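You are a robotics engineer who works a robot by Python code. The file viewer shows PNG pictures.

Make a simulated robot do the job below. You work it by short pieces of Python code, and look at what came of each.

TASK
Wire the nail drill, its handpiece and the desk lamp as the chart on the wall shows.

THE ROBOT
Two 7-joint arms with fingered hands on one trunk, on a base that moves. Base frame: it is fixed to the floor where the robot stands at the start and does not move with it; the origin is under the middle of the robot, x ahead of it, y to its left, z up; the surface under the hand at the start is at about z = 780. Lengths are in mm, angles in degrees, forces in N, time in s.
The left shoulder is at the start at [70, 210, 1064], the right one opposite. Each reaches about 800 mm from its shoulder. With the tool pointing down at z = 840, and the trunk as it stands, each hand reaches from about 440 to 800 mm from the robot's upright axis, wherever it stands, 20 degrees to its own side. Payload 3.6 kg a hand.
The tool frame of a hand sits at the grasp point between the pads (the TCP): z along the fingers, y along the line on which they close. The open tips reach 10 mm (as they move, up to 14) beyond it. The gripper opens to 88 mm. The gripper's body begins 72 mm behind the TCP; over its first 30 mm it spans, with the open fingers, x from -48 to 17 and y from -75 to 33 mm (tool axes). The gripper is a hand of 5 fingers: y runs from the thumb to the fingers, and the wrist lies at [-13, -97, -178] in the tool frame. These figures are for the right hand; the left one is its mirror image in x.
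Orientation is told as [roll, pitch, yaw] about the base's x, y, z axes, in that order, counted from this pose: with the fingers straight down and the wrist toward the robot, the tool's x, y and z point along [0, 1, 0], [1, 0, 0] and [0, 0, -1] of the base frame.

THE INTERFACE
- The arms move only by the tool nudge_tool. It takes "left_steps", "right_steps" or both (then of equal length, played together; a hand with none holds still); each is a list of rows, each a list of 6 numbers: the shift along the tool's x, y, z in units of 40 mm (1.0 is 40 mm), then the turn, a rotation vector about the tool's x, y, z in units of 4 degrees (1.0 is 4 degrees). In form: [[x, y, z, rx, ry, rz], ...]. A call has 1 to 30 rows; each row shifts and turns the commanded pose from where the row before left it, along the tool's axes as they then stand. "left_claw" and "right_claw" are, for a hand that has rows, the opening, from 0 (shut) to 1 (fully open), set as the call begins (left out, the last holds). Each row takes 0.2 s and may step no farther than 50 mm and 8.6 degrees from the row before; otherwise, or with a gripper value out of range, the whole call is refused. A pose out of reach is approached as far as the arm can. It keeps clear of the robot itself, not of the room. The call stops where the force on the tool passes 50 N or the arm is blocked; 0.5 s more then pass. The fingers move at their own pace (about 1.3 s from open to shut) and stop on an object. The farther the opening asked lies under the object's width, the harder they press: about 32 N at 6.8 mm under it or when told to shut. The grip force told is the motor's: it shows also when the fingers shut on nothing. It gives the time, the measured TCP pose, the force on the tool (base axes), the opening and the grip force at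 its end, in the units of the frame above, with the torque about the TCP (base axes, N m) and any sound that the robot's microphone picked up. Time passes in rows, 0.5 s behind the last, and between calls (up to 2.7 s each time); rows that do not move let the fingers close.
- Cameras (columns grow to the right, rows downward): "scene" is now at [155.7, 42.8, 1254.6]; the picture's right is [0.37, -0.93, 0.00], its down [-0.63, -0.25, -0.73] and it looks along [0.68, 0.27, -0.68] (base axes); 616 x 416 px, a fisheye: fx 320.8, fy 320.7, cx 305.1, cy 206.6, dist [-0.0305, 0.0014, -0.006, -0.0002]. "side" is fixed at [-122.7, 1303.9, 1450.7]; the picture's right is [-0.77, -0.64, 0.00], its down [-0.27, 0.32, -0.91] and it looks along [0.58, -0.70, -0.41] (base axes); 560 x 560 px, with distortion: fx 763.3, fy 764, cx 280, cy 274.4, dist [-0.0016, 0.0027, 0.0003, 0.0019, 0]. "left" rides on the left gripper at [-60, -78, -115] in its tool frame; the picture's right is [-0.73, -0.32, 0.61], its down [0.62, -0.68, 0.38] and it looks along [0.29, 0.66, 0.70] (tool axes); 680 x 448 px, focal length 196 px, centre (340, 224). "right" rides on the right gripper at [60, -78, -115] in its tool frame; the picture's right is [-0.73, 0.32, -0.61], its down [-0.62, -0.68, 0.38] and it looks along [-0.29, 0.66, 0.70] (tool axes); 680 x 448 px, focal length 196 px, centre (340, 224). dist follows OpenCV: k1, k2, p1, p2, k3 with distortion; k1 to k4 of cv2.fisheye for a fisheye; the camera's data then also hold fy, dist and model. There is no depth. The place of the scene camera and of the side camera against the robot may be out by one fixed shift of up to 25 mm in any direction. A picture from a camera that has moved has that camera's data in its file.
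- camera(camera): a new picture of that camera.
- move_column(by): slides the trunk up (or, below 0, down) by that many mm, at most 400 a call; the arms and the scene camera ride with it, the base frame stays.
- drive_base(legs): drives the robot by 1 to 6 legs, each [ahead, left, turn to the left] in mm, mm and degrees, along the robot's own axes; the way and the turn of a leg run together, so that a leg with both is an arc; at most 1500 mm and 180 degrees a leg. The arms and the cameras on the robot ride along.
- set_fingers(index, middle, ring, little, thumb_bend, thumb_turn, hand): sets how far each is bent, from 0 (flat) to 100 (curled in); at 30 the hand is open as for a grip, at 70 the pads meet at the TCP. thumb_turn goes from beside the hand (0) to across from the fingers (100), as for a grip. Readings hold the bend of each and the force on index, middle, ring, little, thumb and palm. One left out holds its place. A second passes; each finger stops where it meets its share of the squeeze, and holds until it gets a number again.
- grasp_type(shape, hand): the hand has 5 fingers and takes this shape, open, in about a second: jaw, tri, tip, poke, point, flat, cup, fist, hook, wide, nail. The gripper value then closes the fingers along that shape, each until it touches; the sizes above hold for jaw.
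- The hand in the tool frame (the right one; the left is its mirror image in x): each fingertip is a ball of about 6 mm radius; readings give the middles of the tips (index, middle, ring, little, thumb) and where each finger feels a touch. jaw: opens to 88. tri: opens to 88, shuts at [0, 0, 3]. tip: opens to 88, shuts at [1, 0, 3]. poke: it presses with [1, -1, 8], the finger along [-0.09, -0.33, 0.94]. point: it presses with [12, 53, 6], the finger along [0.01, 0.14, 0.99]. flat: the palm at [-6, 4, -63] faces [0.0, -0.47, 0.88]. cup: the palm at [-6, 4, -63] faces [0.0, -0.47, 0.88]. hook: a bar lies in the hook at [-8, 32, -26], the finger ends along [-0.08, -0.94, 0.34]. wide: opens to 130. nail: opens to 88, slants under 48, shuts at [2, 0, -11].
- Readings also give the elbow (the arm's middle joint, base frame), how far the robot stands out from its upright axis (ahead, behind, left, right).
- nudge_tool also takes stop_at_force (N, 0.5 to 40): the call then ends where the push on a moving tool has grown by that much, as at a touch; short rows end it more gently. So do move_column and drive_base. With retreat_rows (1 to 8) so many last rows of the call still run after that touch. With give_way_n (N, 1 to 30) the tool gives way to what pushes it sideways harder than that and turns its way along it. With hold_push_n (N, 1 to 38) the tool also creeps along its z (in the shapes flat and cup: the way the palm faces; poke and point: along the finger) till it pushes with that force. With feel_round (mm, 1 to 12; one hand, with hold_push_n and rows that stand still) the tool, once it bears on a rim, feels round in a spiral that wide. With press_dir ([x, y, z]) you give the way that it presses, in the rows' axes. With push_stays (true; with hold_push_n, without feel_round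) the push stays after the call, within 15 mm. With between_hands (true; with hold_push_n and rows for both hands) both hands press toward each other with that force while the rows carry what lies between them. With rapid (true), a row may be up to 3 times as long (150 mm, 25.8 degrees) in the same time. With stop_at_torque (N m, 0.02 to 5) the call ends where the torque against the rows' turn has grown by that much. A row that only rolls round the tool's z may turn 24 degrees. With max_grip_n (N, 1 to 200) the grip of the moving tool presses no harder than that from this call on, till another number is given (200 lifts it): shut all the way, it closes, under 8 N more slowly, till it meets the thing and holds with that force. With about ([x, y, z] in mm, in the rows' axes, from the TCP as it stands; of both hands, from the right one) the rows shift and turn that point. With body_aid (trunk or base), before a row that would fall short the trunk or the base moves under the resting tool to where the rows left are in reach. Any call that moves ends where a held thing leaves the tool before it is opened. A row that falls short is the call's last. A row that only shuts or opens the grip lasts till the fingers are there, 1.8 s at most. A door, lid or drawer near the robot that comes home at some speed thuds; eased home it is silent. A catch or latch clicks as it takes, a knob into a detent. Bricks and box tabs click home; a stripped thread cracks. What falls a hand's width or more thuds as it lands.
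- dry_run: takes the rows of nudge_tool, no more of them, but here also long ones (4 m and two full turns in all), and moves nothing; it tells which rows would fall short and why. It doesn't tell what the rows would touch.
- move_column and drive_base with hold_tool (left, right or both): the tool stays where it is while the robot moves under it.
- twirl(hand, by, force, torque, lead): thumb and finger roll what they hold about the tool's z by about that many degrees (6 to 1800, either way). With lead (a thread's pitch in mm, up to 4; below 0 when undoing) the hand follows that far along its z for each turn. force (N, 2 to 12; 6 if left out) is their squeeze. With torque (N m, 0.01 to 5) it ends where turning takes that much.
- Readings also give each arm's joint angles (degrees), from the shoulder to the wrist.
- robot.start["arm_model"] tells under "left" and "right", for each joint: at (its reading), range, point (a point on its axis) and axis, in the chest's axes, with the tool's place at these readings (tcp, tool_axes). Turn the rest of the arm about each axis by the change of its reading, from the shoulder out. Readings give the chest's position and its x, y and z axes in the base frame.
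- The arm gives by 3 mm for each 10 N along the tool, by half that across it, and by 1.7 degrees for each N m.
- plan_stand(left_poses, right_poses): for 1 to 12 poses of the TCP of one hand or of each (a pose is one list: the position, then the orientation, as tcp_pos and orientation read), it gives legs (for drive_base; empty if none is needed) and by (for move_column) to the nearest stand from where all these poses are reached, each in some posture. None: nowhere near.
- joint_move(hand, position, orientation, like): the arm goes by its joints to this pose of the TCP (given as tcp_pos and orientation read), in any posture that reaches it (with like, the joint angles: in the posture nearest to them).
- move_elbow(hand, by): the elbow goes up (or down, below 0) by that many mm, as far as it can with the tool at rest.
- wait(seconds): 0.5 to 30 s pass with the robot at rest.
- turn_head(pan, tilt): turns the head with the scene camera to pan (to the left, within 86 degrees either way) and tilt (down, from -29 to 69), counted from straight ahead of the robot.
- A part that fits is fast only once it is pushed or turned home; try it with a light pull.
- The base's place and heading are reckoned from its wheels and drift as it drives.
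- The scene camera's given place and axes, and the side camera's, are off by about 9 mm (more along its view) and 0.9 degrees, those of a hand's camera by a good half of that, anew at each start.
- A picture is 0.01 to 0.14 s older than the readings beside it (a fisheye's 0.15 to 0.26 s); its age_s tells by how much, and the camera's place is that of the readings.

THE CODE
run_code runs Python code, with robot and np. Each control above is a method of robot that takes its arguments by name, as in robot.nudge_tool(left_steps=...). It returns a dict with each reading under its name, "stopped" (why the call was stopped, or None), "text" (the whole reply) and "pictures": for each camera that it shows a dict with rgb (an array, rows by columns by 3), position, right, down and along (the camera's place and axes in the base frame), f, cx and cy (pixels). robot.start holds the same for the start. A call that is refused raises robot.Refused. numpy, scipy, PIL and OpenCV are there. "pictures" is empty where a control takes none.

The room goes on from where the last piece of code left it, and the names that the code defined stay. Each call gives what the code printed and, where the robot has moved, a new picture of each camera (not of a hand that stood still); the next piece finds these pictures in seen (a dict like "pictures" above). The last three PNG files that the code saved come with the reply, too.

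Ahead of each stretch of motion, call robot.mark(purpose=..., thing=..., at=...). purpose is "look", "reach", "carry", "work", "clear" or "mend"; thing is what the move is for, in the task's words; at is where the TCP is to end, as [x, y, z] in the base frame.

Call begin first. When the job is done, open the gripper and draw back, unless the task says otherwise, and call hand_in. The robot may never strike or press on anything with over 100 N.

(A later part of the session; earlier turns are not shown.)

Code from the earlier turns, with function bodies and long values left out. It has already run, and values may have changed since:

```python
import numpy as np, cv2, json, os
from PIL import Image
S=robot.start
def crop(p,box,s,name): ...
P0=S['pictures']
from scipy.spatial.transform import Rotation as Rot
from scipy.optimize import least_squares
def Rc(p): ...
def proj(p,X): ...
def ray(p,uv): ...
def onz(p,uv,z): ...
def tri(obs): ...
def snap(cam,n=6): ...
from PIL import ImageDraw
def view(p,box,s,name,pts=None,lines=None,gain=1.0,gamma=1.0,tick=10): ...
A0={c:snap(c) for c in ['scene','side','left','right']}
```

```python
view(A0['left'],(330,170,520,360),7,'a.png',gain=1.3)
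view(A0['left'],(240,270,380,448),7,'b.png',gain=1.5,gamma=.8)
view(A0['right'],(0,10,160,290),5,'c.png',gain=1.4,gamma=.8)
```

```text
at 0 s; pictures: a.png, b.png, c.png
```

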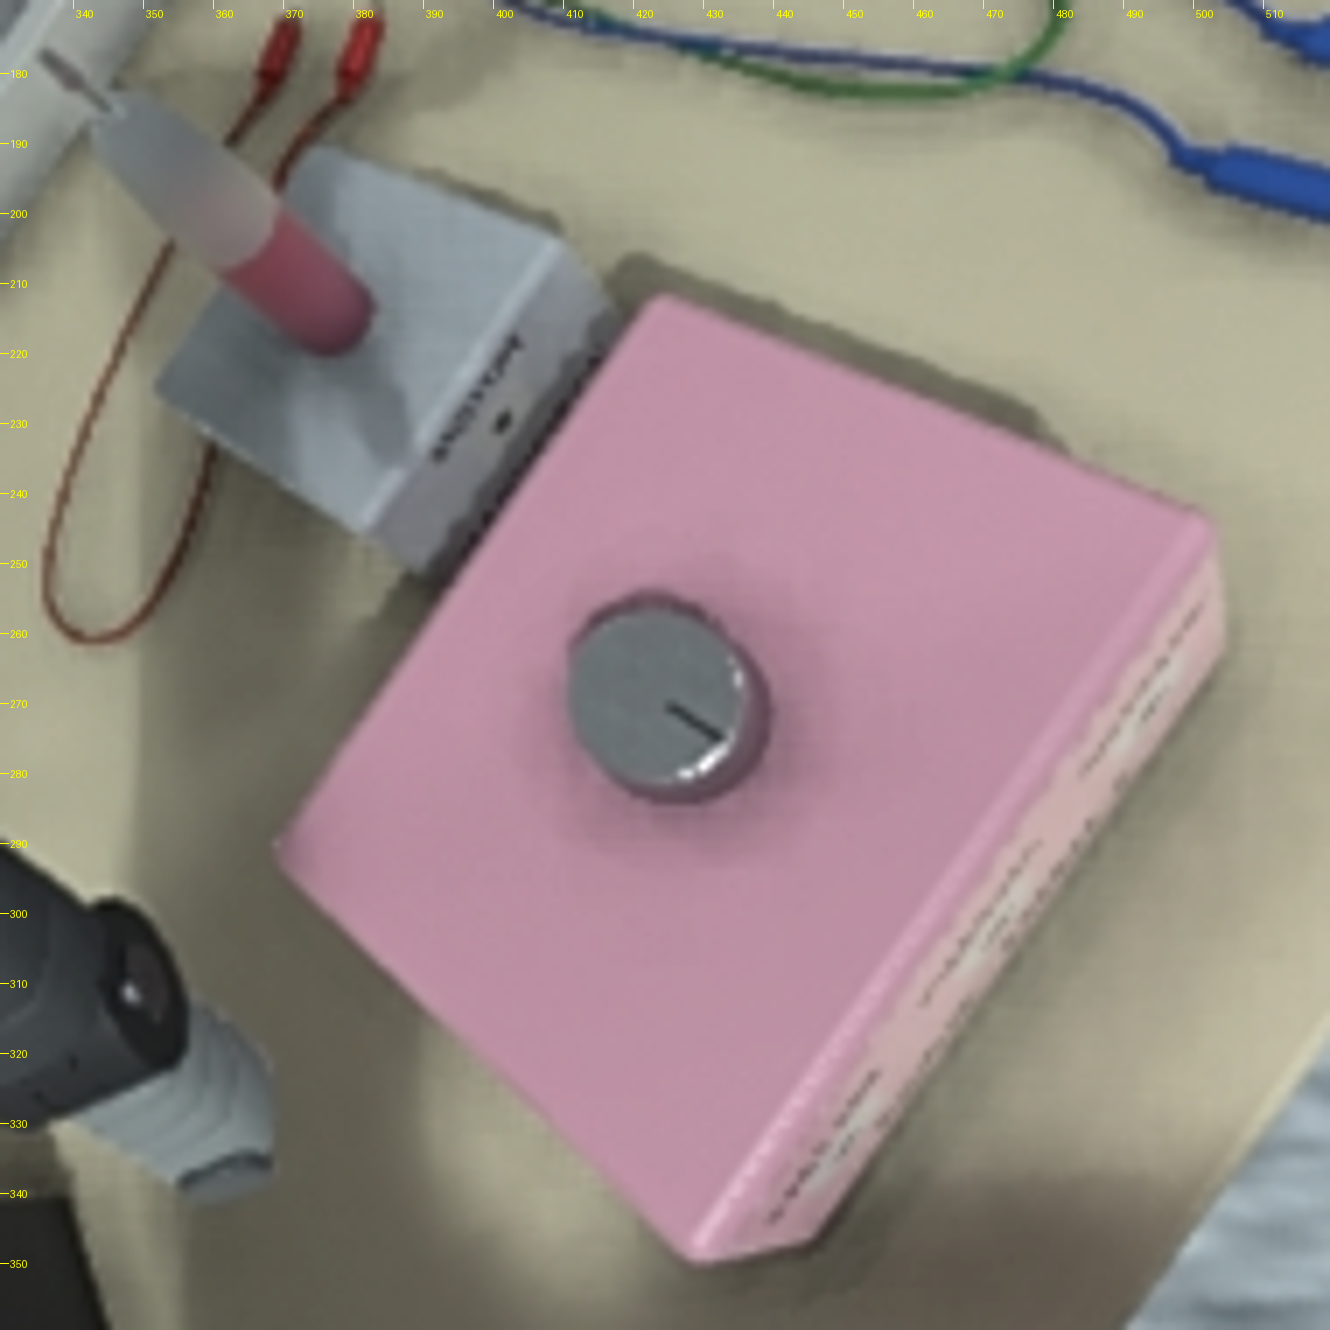

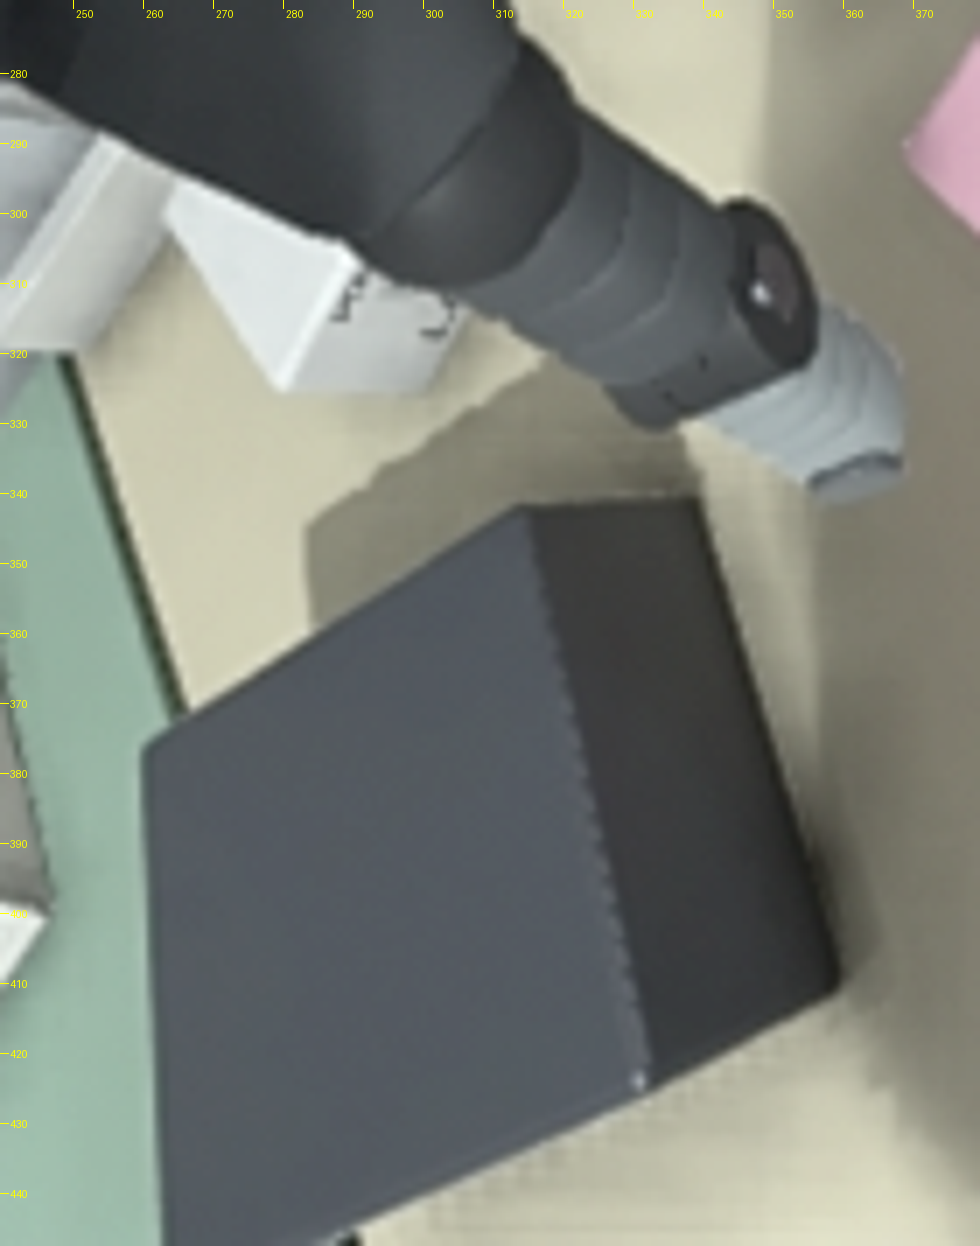

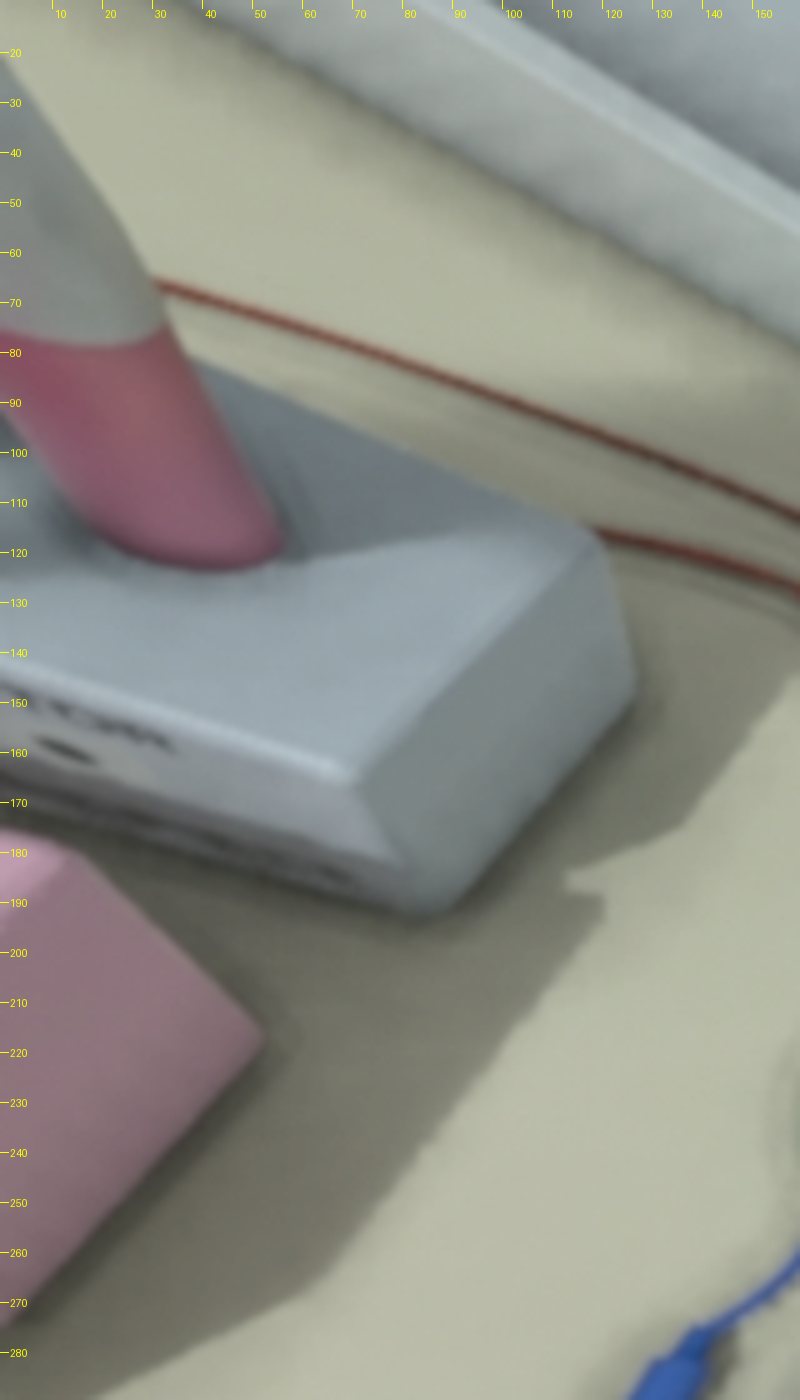

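```python
obs=[]
def add(cam,o,s,d):
    for k,(x,y) in d.items(): obs.append((cam,k,np.array([o[0]+x/s-.5,o[1]+y/s-.5])))
add('scene',(150,110),6.5,{'P.BLT':(168,608),'P.BRT':(705,603),'P.FLT':(52,910),'P.FRT':(660,918),'P.FLB':(142,1100),'P.FRB':(703,1120),'P.s.dc':(194,1024),'P.s.ped':(379,1032),'P.s.mot':(577,1039),
 'G.BLT':(503,381),'G.BRT':(780,378),'G.FLT':(450,555),'G.FRT':(755,555),'G.FRB':(772,715),'pen':(567,68),'bLt':(1086,1112),'bLf':(1086,1028),'bLr':(1085,955),'bRt':(1224,1112),'bRf':(1222,1028),'bRr':(1219,955),'gL':(1131,328),'gR':(1231,335),'rF':(932,345),'rN':(957,401)})
add('scene',(40,95),7,{'K.BLT':(325,596),'K.BRT':(585,703),'K.FLT':(110,803),'K.FRT':(352,950),'K.FRB':(455,1120),'K.BRB':(666,880),'L.FLT':(570,523),'L.FRT':(800,495),'L.BRT':(860,338),'L.FLB':(622,668),'L.FRB':(848,640),'L.s.pow':(702,573)})
add('side',(125,260),4.2,{'P.BLT':(942,340),'P.BRT':(1040,148),'P.FRT':(1320,185),'P.FLT':(1255,385),'P.BLB':(938,530),'P.FLB':(1245,585),'G.BLT':(657,240),'G.BRT':(725,142),'G.FRT':(943,168),'G.FLT':(885,270),'G.BLB':(657,378),'G.FLB':(882,416),'G.s.mot':(918,272),
 'L.BLT':(46,590),'L.BRT':(143,442),'L.FRT':(424,468),'L.FLT':(352,620),'L.BLB':(57,752),'L.FLB':(360,784),'L.s.pow':(396,604),'K.BLT':(387,768),'K.BRT':(733,532),'K.FRT':(1017,660),'K.FLT':(683,922),'K.BLB':(399,975),'K.FLB':(683,1153),'K.FRB':(1010,870),'K.s.usb':(747,995),'K.s.12':(861,901),'K.s.24':(966,813),'gL':(596,107),'gR':(631,76),'rF':(549,180),'rN':(633,180),'bRt':(1360,210),'bLt':(1346,247)})
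add('left',(330,170),7,{'P.BRT':(662,290),'P.FRT':(1215,518),'P.FLT':(697,1262),'P.BLT':(270,850),'P.FRB':(1227,650),'P.FLB':(820,1242),'G.BRT':(312,145),'G.FRT':(562,238),'G.FLT':(365,535),'G.BLT':(152,388),'G.s.mot':(503,423),'pen':(45,53)})
add('left',(240,270),7,{'K.BRT':(525,503),'K.BLT':(140,748),'K.FRT':(648,1090),'K.BRB':(697,495),'K.FRB':(843,990),'L.FLT':(282,393),'L.BLT':(163,215),'L.FLB':(428,393)})
add('left',(340,120),6,{'gR':(313,131),'gL':(260,199),'rF':(180,342),'rN':(249,338),'bRt':(1328,380),'bRf':(1183,355),'bRr':(1070,332),'bLt':(1233,506),'bLf':(1097,472),'bLr':(985,443)})
add('right',(0,10),5,{'G.FRT':(350,775),'G.BRT':(600,530),'G.FRB':(430,922),'G.BRB':(640,690),'G.s.mot':(65,750),'P.BRT':(75,848),'P.BRB':(268,1038)})
add('right',(80,100),5,{'gL':(763,215),'gR':(852,268),'rF':(543,127),'rN':(538,201),'bLt':(143,1138),'bLf':(225,1008),'bLr':(280,912),'bRt':(350,1152),'bRf':(412,1033),'bRr':(452,940)})
def adj(p,d):
    q=dict(p); R=Rot.from_rotvec(np.radians(d[3:])).as_matrix()
    q['position']=p['position']+d[:3]
    for k in('right','down','along'): q[k]=R@p[k]
    return q
cams=['scene','side','left','right']
free=sorted({k for _,k,_ in obs if '.' not in k}); socks=sorted({k for _,k,_ in obs if '.s.' in k})
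B0={'P':[450,330,22,110,150,80],'G':[600,340,22,90,90,55],'L':[620,600,22,90,90,60],'K':[380,550,65,100,150,80]}
x0=np.r_[np.zeros(24),780,np.concatenate(list(B0.values())),np.tile([0,40],len(socks)),np.concatenate([tri([(A0[c],uv) for c,kk,uv in obs if kk==k])[0] for k in free])]
def unpack(x):
    C={c:adj(A0[c],x[6*i:6*i+6]) for i,c in enumerate(cams)}; zt=x[24]
    B={k:x[25+6*i:31+6*i] for i,k in enumerate(B0)}; o=49
    So={k:x[o+2*i:o+2*i+2] for i,k in enumerate(socks)}; o+=2*len(socks)
    F={k:x[o+3*i:o+3*i+3] for i,k in enumerate(free)}
    return C,zt,B,So,F
def bpt(b,zt,a,l,h):
    t=np.radians(b[2]); return np.array([b[0]+a*np.cos(t)-l*np.sin(t),b[1]+a*np.sin(t)+l*np.cos(t),zt+h])
def pt(k,zt,B,So,F):
    if k in F: return F[k]
    b=B[k[0]]
    if k in So: return bpt(b,zt,-b[3]/2,*So[k])
    return bpt(b,zt,b[3]/2*(1 if k[2]=='B' else -1),b[4]/2*(1 if k[3]=='L' else -1),b[5]*(k[4]=='T'))
def res(x):
    C,zt,B,So,F=unpack(x)
    r=[(proj(C[c],pt(k,zt,B,So,F))[0]-uv)/0.6 for c,k,uv in obs]
    sg=np.r_[[12]*3,[.6]*3,[12]*3,[.6]*3,[3]*3,[.35]*3,[3]*3,[.35]*3]
    return np.r_[np.concatenate(r),x[:24]/sg,(zt-780)/10]
sol=least_squares(res,x0,loss='soft_l1'); C0,ZT,BX,SO,FP=unpack(sol.x)
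print('rms',np.sqrt(np.mean(sol.fun**2)),'zt',ZT); print(sol.x[:24].reshape(4,6))
for k in BX: print(k,BX[k])
for k in SO: print(k,SO[k],pt(k,ZT,BX,SO,FP))
for k in FP: print(k,FP[k])
# top view
def ortho(p,z,cx,cy,ang,w,h,s):
    t=np.radians(ang); a=np.array([np.cos(t),np.sin(t)]); l=np.array([-np.sin(t),np.cos(t)])
    jj,ii=np.meshgrid(np.arange(int(w*s)),np.arange(int(h*s)))
    XY=np.array([cx,cy])+((h/2-ii/s)[...,None]*a)+((w/2-jj/s)[...,None]*l)
    uv=proj(p,np.c_[XY.reshape(-1,2),np.full(XY.size//2,z)]).astype(np.float32).reshape(ii.shape+(2,))
    return cv2.remap(p['rgb'],uv[...,0],uv[...,1],cv2.INTER_CUBIC)
Image.fromarray(ortho(C0['scene'],ZT,540,400,0,900,700,1.5)).save('a.png')
```

```text
rms 0.7170770991897962 zt 776.2299681975895
[[13.38 -2.99  5.01  0.1  -0.33 -0.74]
 [ 5.26  2.46  4.57  0.37 -0.5   0.38]
 [-2.08 -1.26 -5.33 -0.43 -0.19 -0.15]
 [ 0.89  1.3   3.89  0.77 -0.19  0.16]]
P [462.73 335.56  21.59 117.75 167.68  87.02]
G [618.89 350.29  21.89  98.48  97.69  67.21]
L [617.58 673.63  29.47 107.87  97.22  67.38]
K [409.34 667.7   -0.16 117.37 167.19  81.06]
G.s.mot [ 0.23 40.69] [573.12 332.14 816.92]
K.s.12 [-1.62 37.19] [350.65 666.24 813.42]
K.s.24 [-57.1   37.55] [350.5  610.76 813.78]
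K.s.usb [54.13 37.41] [350.81 721.99 813.64]
L.s.pow [-0.92 40.67] [571.07 646.29 816.9 ]
P.s.dc [56.74 37.8 ] [387.11 366.66 814.03]
P.s.mot [-54.32  37.44] [427.97 263.39 813.67]
P.s.ped [ 1.34 37.89] [407.49 315.15 814.12]
bLf [504.81 146.43 781.33]
bLr [528.57 155.83 782.25]
bLt [476.71 136.74 782.83]
bRf [517.98 109.65 781.69]
bRr [541.2  119.23 783.63]
bRt [490.15  99.89 782.78]
gL [830.58 243.43 786.59]
gR [841.22 204.71 786.31]
pen [617.64 349.31 989.67]
rF [795.33 315.13 783.91]
rN [764.66 290.58 784.22]
at 0 s; pictures: a.png
```

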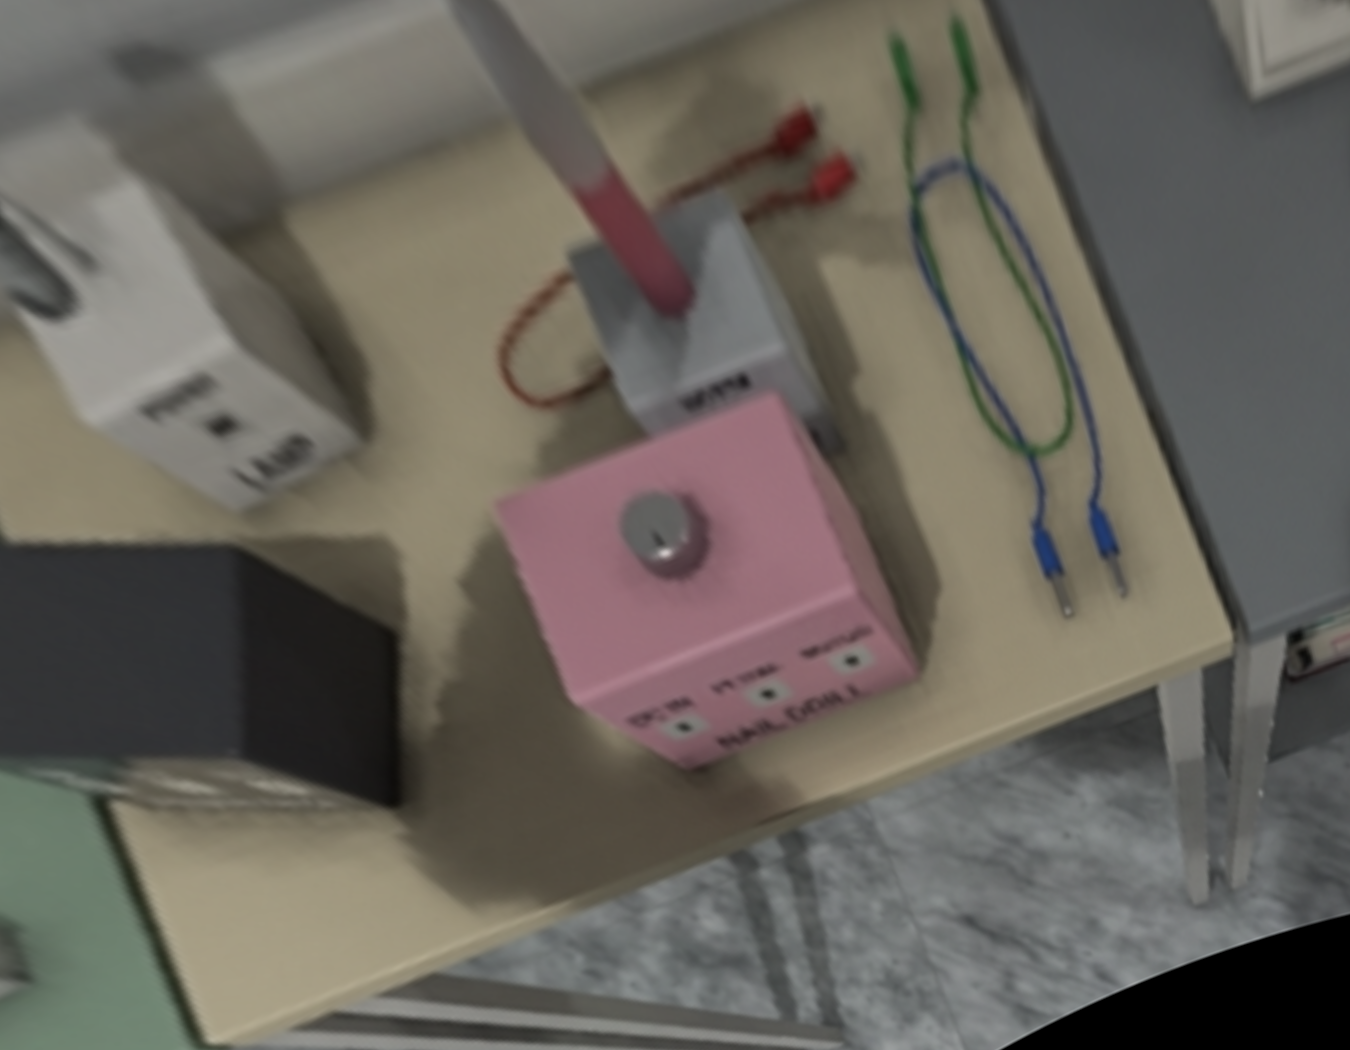

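```python
R0=np.array([[0,1,0],[1,0,0],[0,0,-1.]]).T
def ori2R(o): return Rot.from_euler('xyz',o,degrees=True).as_matrix()@R0
def R2ori(R): return Rot.from_matrix(R@R0.T).as_euler('xyz',degrees=True)
AM={h:{k:np.array(v,float) for k,v in S['arm_model'][h].items()} for h in('left','right')}
for h in AM:
    AM[h]['axis']/=np.linalg.norm(AM[h]['axis'],axis=1)[:,None]
    U,_,Vt=np.linalg.svd(AM[h]['tool_axes'].T); AM[h]['R']=U@Vt
def rodr(a,t):
    K=np.array([[0,-a[2],a[1]],[a[2],0,-a[0]],[-a[1],a[0],0]]); return np.eye(3)+np.sin(t)*K+(1-np.cos(t))*K@K
def fk(h,q):
    m=AM[h]; R=np.eye(3); t=np.zeros(3); P=[];Ax=[]
    for i in range(7):
        P.append(R@m['point'][i]+t); Ax.append(R@m['axis'][i])
        Ri=rodr(m['axis'][i],np.radians(q[i]-m['at'][i])); ti=m['point'][i]-Ri@m['point'][i]
        t=R@ti+t; R=R@Ri
    return R@m['tcp']+t,R@m['R'],np.array(P),np.array(Ax)
def logR(R): return Rot.from_matrix(R).as_rotvec()
def ik(h,p,R,q0,it=80,center=0.3):
    m=AM[h]; lo,hi=m['range'][:,0]+1,m['range'][:,1]-1; q=np.clip(np.array(q0,float),lo,hi); mid=(lo+hi)/2; half=(hi-lo)/2
    for k in range(it):
        x,Rr,P,Ax=fk(h,q); e=np.r_[(p-x)/300,logR(R@Rr.T)]
        J=np.vstack([np.cross(Ax,x-P).T/300,Ax.T])
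        Ji=J.T@np.linalg.inv(J@J.T+1e-3*np.eye(6))
        g=-((q-mid)/half)**5*center*(k<it-10)
        dq=Ji@e+(np.eye(7)-Ji@J)@g
        n=np.abs(dq).max()
        if n>.4: dq*=.4/n
        q=np.clip(q+np.degrees(dq),lo,hi)
    x,Rr,P,Ax=fk(h,q)
    return q,np.linalg.norm(p-x)+300*np.linalg.norm(logR(R@Rr.T)),np.min(np.minimum(q-lo,hi-q))+1,P
def Rz(d): return rodr(np.array([0,0,1.]),np.radians(d))
def tochest(base,p,R):
    Q=Rz(base[2]).T; return Q@(np.array(p)-[base[0],base[1],base[3]]),Q@R
rng=np.random.default_rng(0)
def iks(h,base,p,R,n=10):
    pc,Rcc=tochest(base,p,R); out=[]
    for i in range(n):
        q0=rng.uniform(AM[h]['range'][:,0]*.7,AM[h]['range'][:,1]*.7); q0[3]=80; q0[1]=abs(q0[1])
        q,e,mg,P=ik(h,pc,Rcc,q0,it=60)
        if e<2 and not any(np.abs(q-o[0]).max()<15 for o in out): out.append((q,mg,P[3]))
    return sorted(out,key=lambda o:-o[1])
def plugR(h,ang,tilt=12,roll=0):
    # plug tip toward the index side, pointing along base direction ang; hand leaning back by tilt
    sg=1 if h=='right' else -1
    d=np.array([np.cos(np.radians(ang)),np.sin(np.radians(ang)),0]); z=np.array([0,0,-1.]); x=sg*d; y=np.cross(z,x)
    R=np.c_[x,y,z]@rodr(np.array([0,1.,0]),np.radians(sg*tilt))
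    return rodr(d,np.radians(roll))@R
TA=np.radians(21.8); ea=np.array([np.cos(TA),np.sin(TA),0]); el=np.array([-np.sin(TA),np.cos(TA),0])
def T(a,l,z): return a*ea+l*el+[0,0,z]
def toT(p): p=np.array(p); return np.stack([p@ea,p@el,p[...,2]],-1)
import time; t=time.time()
for pos in [(480,-250),(480,0),(700,-200),(700,0),(400,-450)]:
    print(pos)
    for ang in range(-90,271,30):
        o=iks('right',(0,0,0,1063),[pos[0],pos[1],800],plugR('right',ang),n=6)
        print('  ',ang,[(q.round().astype(int).tolist(),int(mg),int(e[2])) for q,mg,e in o[:2]])
print(time.time()-t)
```

```text
(480, -250)
   -90 []
   -60 []
   -30 []
   0 []
   30 [([-60, 142, 33, 123, 56, -71, 156], 4, 105)]
   60 [([80, 67, -98, 127, -143, 73, -74], 7, -30), ([75, 67, -92, 127, 37, -74, 104], 6, -39)]
   90 [([40, 70, -51, 122, 50, -58, 57], 21, -85), ([73, 74, -89, 122, -130, 50, -114], 21, -33)]
   120 [([56, 72, -67, 111, 84, -46, 9], 33, -58), ([39, 68, -46, 111, 80, -54, 7], 27, -91)]
   150 [([77, 66, -89, 96, -64, 54, 142], 26, -34), ([60, 65, -68, 96, 108, -61, -35], 19, -67)]
   180 [([88, 55, -105, 82, -48, 71, 108], 10, -12), ([80, 56, -91, 82, 125, -75, -69], 6, -36)]
   210 []
   240 []
   270 []
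(480, 0)
   -90 []
   -60 []
   -30 []
   0 [([114, -16, -137, 83, -69, 80, -4], 1, 97)]
   30 [([113, -6, -131, 100, 84, -77, 166], 4, 100)]
   60 [([111, 6, -129, 112, -119, 69, -31], 11, 93)]
   90 [([96, 25, -114, 116, -137, 64, -68], 17, 17), ([86, 28, -104, 116, 41, -70, 104], 10, -24)]
   120 [([86, 35, -102, 112, -126, 47, -114], 32, -25), ([69, 35, -83, 112, 51, -59, 55], 22, -90)]
   150 [([117, 15, -146, 100, 1, 11, 124], 1, 113)]
   180 [([76, 27, -86, 84, 109, -63, -38], 18, -68)]
   210 [([91, 13, -111, 66, -40, 73, 102], 8, -5), ([83, 15, -97, 66, 127, -78, -73], 2, -37)]
   240 []
   270 []
(700, -200)
   -90 []
   -60 []
   -30 []
   0 [([81, -18, 92, 15, 48, 75, -75], 5, -46), ([76, -17, 53, 16, -93, -80, 103], 1, -54)]
   30 [([92, 18, -117, 57, -115, 69, -65], 12, 0), ([53, -16, 16, 57, -48, -77, 59], 3, -153)]
   60 [([77, 30, -84, 66, 47, -62, 80], 18, -59), ([51, 12, -24, 66, 8, -77, 50], 3, -170)]
   90 [([76, 33, -82, 61, 70, -47, 36], 33, -60), ([68, 31, -66, 61, 60, -54, 32], 27, -90)]
   120 [([73, 24, -62, 37, 90, -59, -24], 22, -73), ([88, -8, 115, 36, 110, 66, 114], 14, -20)]
   150 []
   180 []
   210 []
   240 []
   270 []
(700, 0)
   -90 []
   -60 []
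   -30 []
   0 []
   30 []
   60 [([87, -2, -109, 45, -117, 60, -85], 21, -22), ([68, -4, -59, 45, 19, -74, 78], 7, -99)]
   90 [([77, 7, -82, 50, 55, -53, 53], 28, -66), ([67, 4, -59, 50, 38, -60, 45], 20, -104)]
   120 [([74, 1, -64, 30, 76, -53, -6], 24, -69), ([70, -2, -41, 30, 55, -58, -10], 20, -84)]
   150 []
   180 []
   210 []
   240 []
   270 []
(400, -450)
   -90 [([98, -13, 119, 86, 39, 74, -49], 7, 30), ([-56, 143, 6, 86, -48, 79, 12], 1, 113)]
   -60 [([105, -20, 126, 100, 32, 48, -69], 3, 59)]
   -30 [([-45, 137, 4, 114, -95, 69, -4], 10, 140)]
   0 [([-35, 118, 2, 125, 55, -72, 156], 8, 103), ([114, -18, 134, 125, -40, -18, -48], 4, 103)]
   30 [([6, 102, -34, 128, 39, -62, 121], 15, 51), ([14, 100, -40, 128, -141, 64, -61], 15, 40)]
   60 [([51, 104, -76, 123, 47, -39, 80], 20, 33), ([44, 104, -71, 123, -134, 37, -98], 20, 40)]
   90 [([-7, 118, -38, 112, -1, 6, 120], 28, 124), ([-14, 123, -36, 112, 44, 9, 78], 24, 140)]
   120 [([-7, 107, -29, 98, -24, 36, 116], 39, 74), ([-18, 115, -26, 98, -4, 34, 101], 32, 103)]
   150 [([-38, 112, -2, 83, -16, 59, 88], 22, 71), ([48, 86, -61, 83, 128, -72, -70], 8, -22)]
   180 [([-54, 125, 4, 73, -11, 75, 62], 5, 79), ([-60, 114, 24, 73, 152, -79, -107], 1, 45)]
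   210 []
   240 []
   270 [([92, -16, 110, 86, -133, -79, 126], 2, 1), ([-56, 143, 6, 86, -48, 79, 12], 1, 113)]
25.050273656845093
at 0 s; pictures: none, as the robot has not moved
```

```python
for h in AM:
    x,R,P,Ax=fk(h,np.zeros(7)); print(h,x);print(R.round(3));print(np.c_[P,Ax.round(3)])
view(A0['scene'],(0,200,616,416),2.2,'a.png',gain=1.4,tick=50)
view(A0['side'],(0,0,560,560),2.2,'b.png',gain=1.4,tick=50)
```

```text
left [  39.63  197.42 -797.9 ]
[[ 0.   0.8 -0.6]
 [ 1.   0.   0. ]
 [ 0.  -0.6 -0.8]]
[[  67.4   140.9     0.5     0.     -1.     -0.  ]
 [  67.4   208.8     0.6     1.     -0.      0.  ]
 [  67.61  208.9   -91.47   -0.     -0.      1.  ]
 [  97.26  209.25 -306.16   -0.     -1.     -0.  ]
 [  68.44  209.41 -399.4    -0.     -0.      1.  ]
 [  68.84  209.69 -597.5    -0.     -1.     -0.  ]
 [  68.92  209.75 -652.46   -0.     -0.      1.  ]]
right [  39.89 -197.86 -798.35]
[[ 0.   0.8 -0.6]
 [ 1.   0.   0. ]
 [ 0.  -0.6 -0.8]]
[[  67.4  -143.8     0.1     0.     -1.     -0.  ]
 [  67.4  -211.8     0.01   -1.      0.     -0.  ]
 [  67.65 -211.66  -92.03    0.      0.     -1.  ]
 [  97.35 -211.39 -306.67   -0.     -1.     -0.  ]
 [  68.52 -211.22 -399.93    0.      0.     -1.  ]
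 [  69.   -210.83 -597.99   -0.     -1.     -0.  ]
 [  69.22 -210.73 -653.01    0.      0.     -1.  ]]
at 0 s; pictures: a.png, b.png
```

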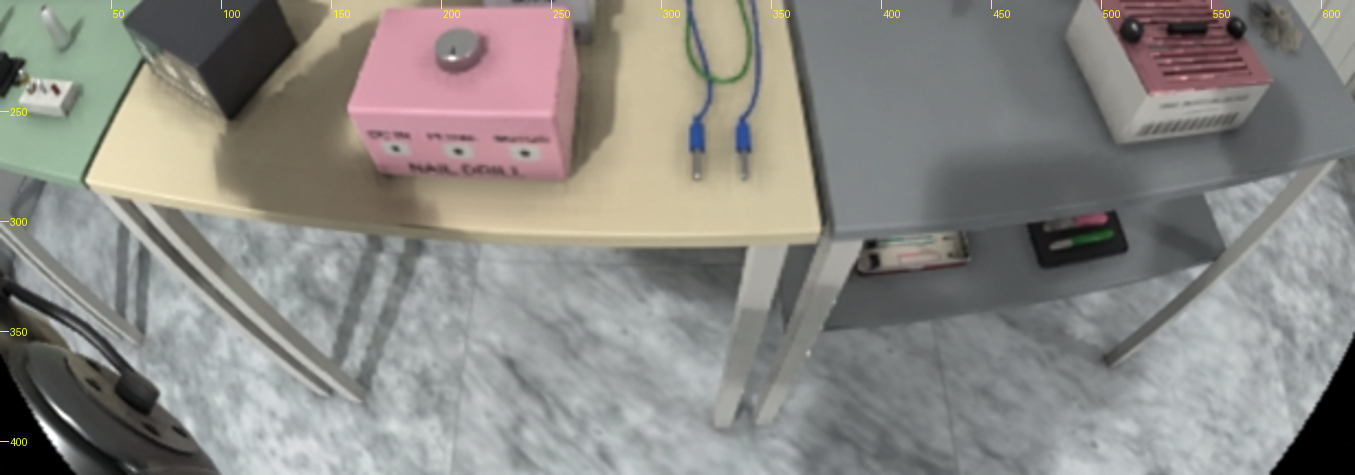

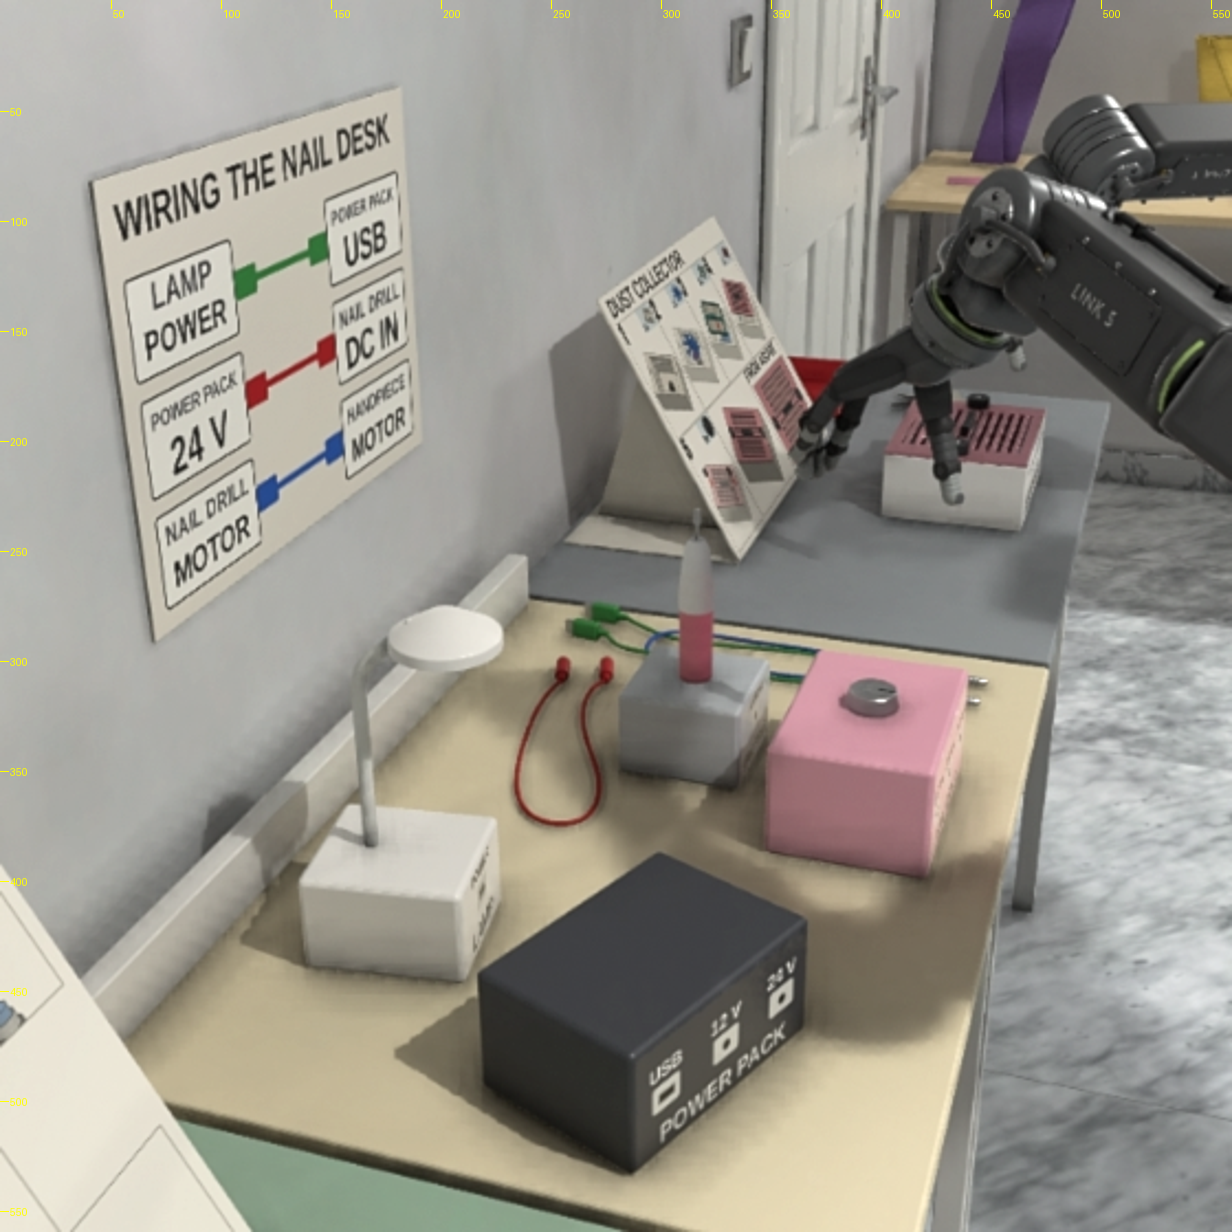

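```python
ZC={}
for h in AM:
    x,R,P,Ax=fk(h,np.zeros(7)); ZC[h]=dict(S=P[1],wt=R.T@(P[5]-x),R=R)
def Ry(t): c,s=np.cos(t),np.sin(t); return np.array([[c,0,s],[0,1,0],[-s,0,c]])
e1=np.array([29.8,0,-306.7]); e2=np.array([-28.4,0,-291.3])
Q4=np.radians(np.linspace(11.5,150,600)); D4=np.array([np.linalg.norm(e1+Ry(-t)@e2) for t in Q4])
SW=np.radians(np.arange(0,360,5.))
def aik(h,p,R):
    z=ZC[h]; sg=1 if h=='left' else -1; W=p+R@z['wt']-z['S']; d=np.linalg.norm(W)
    if d>D4[0] or d<D4[-1]: return None
    q4=np.interp(-d,-D4,Q4); w=e1+Ry(-q4)@e2; u=w/np.linalg.norm(w); yv=np.array([0,1.,0]); F=np.c_[u,yv,np.cross(u,yv)]
    n=W/d; a=np.cross(n,[0,0,1.]); a/=np.linalg.norm(a); b=np.cross(n,a)
    Y=np.cos(SW)[:,None]*a+np.sin(SW)[:,None]*b; G=np.stack([np.tile(n,(len(SW),1)),Y,np.cross(n,Y)],-1); R3=G@F.T
    E=R3@e1+z['S']
    # R3=Ry(A)Rx(B)Rz(C)
    B=np.arcsin(np.clip(-R3[:,1,2],-1,1)); A=np.arctan2(R3[:,0,2],R3[:,2,2]); C=np.arctan2(R3[:,1,0],R3[:,1,1])
    M=np.transpose(R3@Ry(-q4),(0,2,1))@(R@z['R'].T)
    b6=np.arccos(np.clip(M[:,2,2],-1,1)); a5=np.arctan2(M[:,1,2],M[:,0,2]); c7=np.arctan2(M[:,2,1],-M[:,2,0])
    out=[]
    for (A_,B_,C_) in((A,B,C),(A+np.pi,np.pi-B,C+np.pi)):
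        for (a_,b_,c_) in((a5,b6,c7),(a5+np.pi,-b6,c7+np.pi)):
            out.append(np.c_[-A_,sg*B_,sg*C_,np.full(len(SW),q4),sg*a_,-b_,c_])
    q=(np.degrees(np.vstack(out))+180)%360-180; rg=AM[h]['range']
    mg=np.minimum(q-rg[:,0],rg[:,1]-q); mg[:,3]=np.minimum(q[:,3]-25,144-q[:,3])
    return q,mg.min(1),np.tile(E,(4,1))
def baseT(a,l,th,z): p=T(a,l,0); return (p[0],p[1],th+21.8,z)
def best(h,base,p,R,emin=930):
    o=aik(h,*tochest(base,p,R))
    if o is None: return -99,None,None
    q,mg,E=o; sg=1 if h=='left' else -1
    mg=np.where((E[:,2]+base[3]>emin)&(E[:,1]*sg>150),mg,-99); i=mg.argmax(); return mg[i],q[i],E[i]
print(best('right',(0,0,0,1063),[480,-250,800],plugR('right',120)))
def PR(h,angT,tilt=12,lean=0): return plugR(h,angT+21.8,tilt,lean*(1 if h=='right' else -1))
print(PR('right',-21.8,0,60).round(2))
for h in('right',):
  for pos in [(480,-200),(480,0),(650,-200),(650,0)]:
    for zc in (1063,1200):
      print(pos,zc)
      for lean in (0,20,40,60,90):
        print('  lean',lean,[int(best(h,(0,0,0,zc),[pos[0],pos[1],815],PR(h,ang-21.8,15,lean))[0]) for ang in range(-45,241,15)])
print(list(range(-45,241,15)))
```

```text
(np.float64(33.11913225249236), array([  89.17,   72.62, -106.11,  110.88,   90.11,  -36.2 ,   -9.26]), array([ 186.18, -495.95,   -9.99]))
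[[ 1.    0.    0.  ]
 [ 0.   -0.5   0.87]
 [ 0.   -0.87 -0.5 ]]
(480, -200) 1063
  lean 0 [-2, 0, 0, 3, 4, 5, 7, 13, 16, 19, 24, 30, 37, 32, 26, 17, 9, 2, -3, -6]
  lean 20 [7, 8, 8, 9, 13, 15, 17, 21, 25, 28, 29, 27, 26, 22, 19, 16, 13, 9, 8, 6]
  lean 40 [14, 16, 17, 20, 21, 21, 22, 22, 19, 20, 16, 15, 13, 12, 11, 10, 11, 11, 11, 11]
  lean 60 [15, 18, 23, 29, 29, 23, 19, 15, 10, 5, 2, 1, 0, 0, 2, 5, 5, 8, 8, 11]
  lean 90 [13, 20, 29, 40, 28, 14, 1, -12, -25, -99, -99, -99, -33, -22, -15, -9, -5, -1, -1, 0]
(480, -200) 1200
  lean 0 [2, 1, 4, 3, 5, 6, 10, 17, 29, 32, 37, 43, 50, 40, 32, 23, 14, 7, 0, -2]
  lean 20 [12, 11, 12, 14, 16, 19, 25, 28, 34, 37, 37, 38, 34, 32, 26, 23, 20, 16, 15, 12]
  lean 40 [19, 22, 25, 27, 28, 30, 30, 31, 30, 26, 26, 22, 21, 19, 17, 16, 16, 16, 16, 17]
  lean 60 [29, 31, 36, 41, 39, 34, 28, 23, 17, 12, 8, 5, 5, 6, 7, 8, 10, 10, 12, 11]
  lean 90 [33, 39, 48, 46, 30, 14, -3, -99, -99, -99, -99, -99, -99, -99, -99, -11, -4, -1, -2, -2]
(480, 0) 1063
  lean 0 [-99, -35, -24, -14, -6, 7, 13, 15, 18, 24, 28, 32, 37, 42, 37, 29, 19, 9, 0, -11]
  lean 20 [7, 9, 13, 14, 16, 18, 20, 22, 25, 28, 30, 32, 30, 29, 25, 21, 18, 13, 10, 6]
  lean 40 [20, 20, 22, 23, 24, 25, 26, 26, 25, 24, 21, 20, 17, 14, 12, 11, 11, 9, 10, 11]
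  lean 60 [23, 26, 27, 31, 34, 31, 28, 23, 17, 10, 3, -3, -15, -99, -99, -99, -99, -22, -11, 1]
  lean 90 [17, 19, 24, 33, 43, 34, 19, 2, -18, -99, -99, -99, -99, -99, -99, -99, -99, -99, -99, -38]
(480, 0) 1200
  lean 0 [-99, -99, -34, -16, -7, 2, 9, 11, 17, 25, 34, 43, 48, 46, 40, 32, 22, 10, -5, -99]
  lean 20 [7, 12, 12, 14, 14, 18, 20, 23, 27, 31, 34, 35, 34, 34, 30, 26, 21, 17, 12, 8]
  lean 40 [18, 21, 21, 24, 26, 27, 29, 30, 29, 29, 25, 24, 21, 18, 16, 12, 9, 9, 9, 12]
  lean 60 [22, 27, 32, 37, 37, 38, 34, 27, 21, 12, 2, -99, -99, -99, -99, -99, -99, -99, -99, -3]
  lean 90 [33, 39, 40, 52, 47, 33, 16, -99, -99, -99, -99, -99, -99, -99, -99, -99, -99, -99, -99, -99]
(650, -200) 1063
  lean 0 [-99, -12, -1, 5, 9, 15, 20, 27, 35, 41, 43, 37, 23, -4, -99, -99, -99, -99, -99, -99]
  lean 20 [1, 5, 9, 13, 17, 22, 24, 27, 27, 28, 22, 9, -99, -99, -99, -99, -99, -99, -99, -99]
  lean 40 [17, 20, 21, 21, 22, 21, 18, 9, -99, -99, -99, -99, -99, -99, -99, -99, -99, -99, -99, 1]
  lean 60 [30, 32, 31, 27, 20, 1, -99, -99, -99, -99, -99, -99, -99, -99, -99, -99, -99, -99, 6, 12]
  lean 90 [40, 55, 43, 23, -99, -99, -99, -99, -99, -99, -99, -99, -99, -99, -99, -99, -99, -99, 4, 8]
(650, -200) 1200
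  lean 0 [-99, -99, -99, 9, 15, 20, 26, 35, 44, 40, 32, 18, -99, -99, -99, -99, -99, -99, -99, -99]
  lean 20 [-99, 11, 17, 20, 24, 28, 32, 28, 22, 13, -7, -99, -99, -99, -99, -99, -99, -99, -99, -99]
  lean 40 [24, 27, 29, 28, 22, 13, -8, -99, -99, -99, -99, -99, -99, -99, -99, -99, -99, -99, -99, -99]
  lean 60 [39, 41, 33, 20, -10, -99, -99, -99, -99, -99, -99, -99, -99, -99, -99, -99, -99, -99, -99, 15]
  lean 90 [43, 36, 17, -99, -99, -99, -99, -99, -99, -99, -99, -99, -99, -99, -99, -99, -99, -99, -99, 14]
(650, 0) 1063
  lean 0 [-99, -99, -99, -99, -99, 5, 17, 22, 29, 35, 40, 35, 22, -3, -99, -99, -99, -99, -99, -99]
  lean 20 [-99, -99, -99, -3, 14, 18, 22, 25, 26, 21, 10, -99, -99, -99, -99, -99, -99, -99, -99, -99]
  lean 40 [14, 18, 19, 22, 21, 21, 10, -99, -99, -99, -99, -99, -99, -99, -99, -99, -99, -99, -99, -99]
  lean 60 [30, 32, 34, 32, 24, 2, -99, -99, -99, -99, -99, -99, -99, -99, -99, -99, -99, -99, -99, -99]
  lean 90 [43, 39, 50, 34, 7, -99, -99, -99, -99, -99, -99, -99, -99, -99, -99, -99, -99, -99, -99, -99]
(650, 0) 1200
  lean 0 [-99, -99, -99, -99, -99, -99, 18, 25, 31, 31, 26, 15, -99, -99, -99, -99, -99, -99, -99, -99]
  lean 20 [-99, -99, -99, -99, -99, 8, 11, 10, 5, -99, -99, -99, -99, -99, -99, -99, -99, -99, -99, -99]
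  lean 40 [-99, 8, 11, 11, 5, -99, -99, -99, -99, -99, -99, -99, -99, -99, -99, -99, -99, -99, -99, -99]
  lean 60 [31, 32, 27, 17, -99, -99, -99, -99, -99, -99, -99, -99, -99, -99, -99, -99, -99, -99, -99, -99]
  lean 90 [41, 37, 25, -7, -99, -99, -99, -99, -99, -99, -99, -99, -99, -99, -99, -99, -99, -99, -99, -99]
[-45, -30, -15, 0, 15, 30, 45, 60, 75, 90, 105, 120, 135, 150, 165, 180, 195, 210, 225, 240]
at 0 s; pictures: none, as the robot has not moved
```

```python
view(A0['left'],(520,260,680,448),5,'a.png',gain=2,gamma=.7)
view(A0['right'],(0,380,240,448),5,'b.png',gain=2,gamma=.7)
for z in(0,150,250,350): print(z,onz(C0['left'],[[585,366],[680,322],[620,448]],z).round(),onz(C0['right'],[[0,425],[80,420],[160,447]],z).round())
print('lamp head',toT(tri([(C0['side'],np.array([202.,291])),(C0['scene'],np.array([119.,110]))])[0]))
print('rail foot',toT(onz(C0['scene'],[[342,146],[200,150]],ZT)))
print('legs',toT(onz(C0['scene'],[[329,393],[347,393],[164,382]],0)))
print('red cord',toT(onz(C0['side'],[[245,315],[235,345],[240,368],[255,374],[272,360],[265,325]],ZT+2)))
def penR(h,angT,pitch):
    z=np.array([np.cos(np.radians(angT+21.8)),np.sin(np.radians(angT+21.8)),0]); x=np.array([0,0,-1. if h=='left' else 1.]); y=np.cross(z,x)
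    return np.c_[x,y,z]@rodr(np.array([0,1.,0]),np.radians(pitch*(1 if h=='left' else -1)))
print(penR('left',-60,25).round(2))
sets={'redpick':[('left',T(818,-8,786),PR('left',-90,8))],'redpick2':[('left',T(835,30,786),PR('left',-80,8))],
'24':[('left',T(535,444,814),PR('left',-22,15,55))],'dc':[('left',T(475,196,814),PR('left',0,15,55)),('left',T(430,196,824),PR('left',0,15,55))],
'bpick':[('right',T(538,-90,786),PR('right',180,8)),('right',T(538,-52,786),PR('right',180,8))],'hold':[('right',T(660,43,817),PR('right',20,15,60))],
'mot':[('right',T(475,85,814),PR('right',0,15,55)),('right',T(425,85,814),PR('right',0,15,55))],'pen':[('left',T(720,65,905),penR('left',-50,25))]}
import itertools
def search(sets,As,Ls,Ths,Zs,top=12):
    out=[]
    for a,l,th in itertools.product(As,Ls,Ths):
        m={k:max((min(best(h,baseT(a,l,th,z),p,R)[0] for h,p,R in v),z) for z in Zs) for k,v in sets.items()}
        out.append((min(v[0] for v in m.values()),a,l,th,{k:(int(v[0]),v[1]) for k,v in m.items()}))
    out.sort(key=lambda o:-o[0])
    for o in out[:top]: print(o[1:])
t=time.time(); search(sets,[60,100,140],[-50,0,50,100,150],[-30,-20,-10,0,10],[1000,1063,1130,1200]); print(time.time()-t)
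```

```text
0 [[ 197.  181.    0.]
 [ 211. -106.    0.]
 [  18.  273.    0.]] [[ 170.  269.    0.]
 [ 218.  120.    0.]
 [ 214. -140.    0.]]
150 [[217. 196. 150.]
 [230. -54. 150.]
 [ 61. 277. 150.]] [[ 212.  244.  150.]
 [ 254.  114.  150.]
 [ 250. -112.  150.]]
250 [[231. 207. 250.]
 [243. -19. 250.]
 [ 90. 279. 250.]] [[240. 227. 250.]
 [278. 110. 250.]
 [274. -94. 250.]]
350 [[245. 217. 350.]
 [255.  16. 350.]
 [119. 282. 350.]] [[268. 211. 350.]
 [302. 106. 350.]
 [299. -75. 350.]]
lamp head [ 782.34  395.05 1002.56]
rail foot [[ 948.15 -141.09  776.23]
 [ 942.03  271.88  776.23]]
legs [[ 473.44 -122.79    0.  ]
 [ 469.4  -192.68    0.  ]
 [ 475.49  550.98    0.  ]]
red cord [[860.91  41.87 778.23]
 [836.58 155.85 778.23]
 [799.67 226.26 778.23]
 [768.84 236.53 778.23]
 [756.53 185.13 778.23]
 [810.56  68.7  778.23]]
[[-0.33  0.62  0.71]
 [ 0.26  0.79 -0.56]
 [-0.91  0.   -0.42]]
(100, -50, 0, {'redpick': (22, 1000), 'redpick2': (18, 1000), '24': (22, 1200), 'dc': (15, 1200), 'bpick': (39, 1200), 'hold': (32, 1063), 'mot': (23, 1200), 'pen': (44, 1200)})
(140, -50, 10, {'redpick': (22, 1000), 'redpick2': (18, 1000), '24': (23, 1200), 'dc': (13, 1200), 'bpick': (39, 1200), 'hold': (39, 1200), 'mot': (18, 1200), 'pen': (42, 1200)})
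(100, -50, -10, {'redpick': (36, 1063), 'redpick2': (34, 1063), '24': (26, 1130), 'dc': (11, 1200), 'bpick': (35, 1130), 'hold': (19, 1000), 'mot': (18, 1000), 'pen': (38, 1200)})
(140, -50, 0, {'redpick': (35, 1063), 'redpick2': (34, 1063), '24': (26, 1063), 'dc': (9, 1200), 'bpick': (41, 1200), 'hold': (35, 1130), 'mot': (19, 1200), 'pen': (37, 1200)})
(100, 0, 0, {'redpick': (13, 1000), 'redpick2': (8, 1000), '24': (27, 1200), 'dc': (11, 1200), 'bpick': (39, 1200), 'hold': (37, 1200), 'mot': (23, 1200), 'pen': (40, 1200)})
(60, 0, -10, {'redpick': (13, 1000), 'redpick2': (8, 1000), '24': (27, 1063), 'dc': (13, 1200), 'bpick': (31, 1200), 'hold': (19, 1063), 'mot': (26, 1063), 'pen': (42, 1200)})
(100, 0, -10, {'redpick': (32, 1000), 'redpick2': (29, 1000), '24': (35, 1130), 'dc': (7, 1200), 'bpick': (35, 1200), 'hold': (26, 1063), 'mot': (24, 1130), 'pen': (38, 1200)})
(140, -50, -10, {'redpick': (38, 1130), 'redpick2': (35, 1130), '24': (29, 1200), 'dc': (7, 1200), 'bpick': (38, 1200), 'hold': (24, 1000), 'mot': (14, 1200), 'pen': (30, 1200)})
(140, 0, 0, {'redpick': (31, 1000), 'redpick2': (30, 1000), '24': (30, 1200), 'dc': (5, 1200), 'bpick': (40, 1200), 'hold': (38, 1200), 'mot': (19, 1200), 'pen': (36, 1200)})
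(100, 50, -10, {'redpick': (27, 1000), 'redpick2': (25, 1000), '24': (38, 1130), 'dc': (5, 1200), 'bpick': (34, 1200), 'hold': (31, 1130), 'mot': (24, 1200), 'pen': (33, 1200)})
(100, 100, -10, {'redpick': (13, 1000), 'redpick2': (12, 1000), '24': (41, 1130), 'dc': (4, 1200), 'bpick': (32, 1200), 'hold': (32, 1130), 'mot': (21, 1200), 'pen': (29, 1200)})
(140, 50, 0, {'redpick': (23, 1000), 'redpick2': (24, 1000), '24': (32, 1063), 'dc': (4, 1200), 'bpick': (38, 1200), 'hold': (39, 1200), 'mot': (15, 1200), 'pen': (31, 1200)})
4.572058200836182
at 0 s; pictures: a.png, b.png
```

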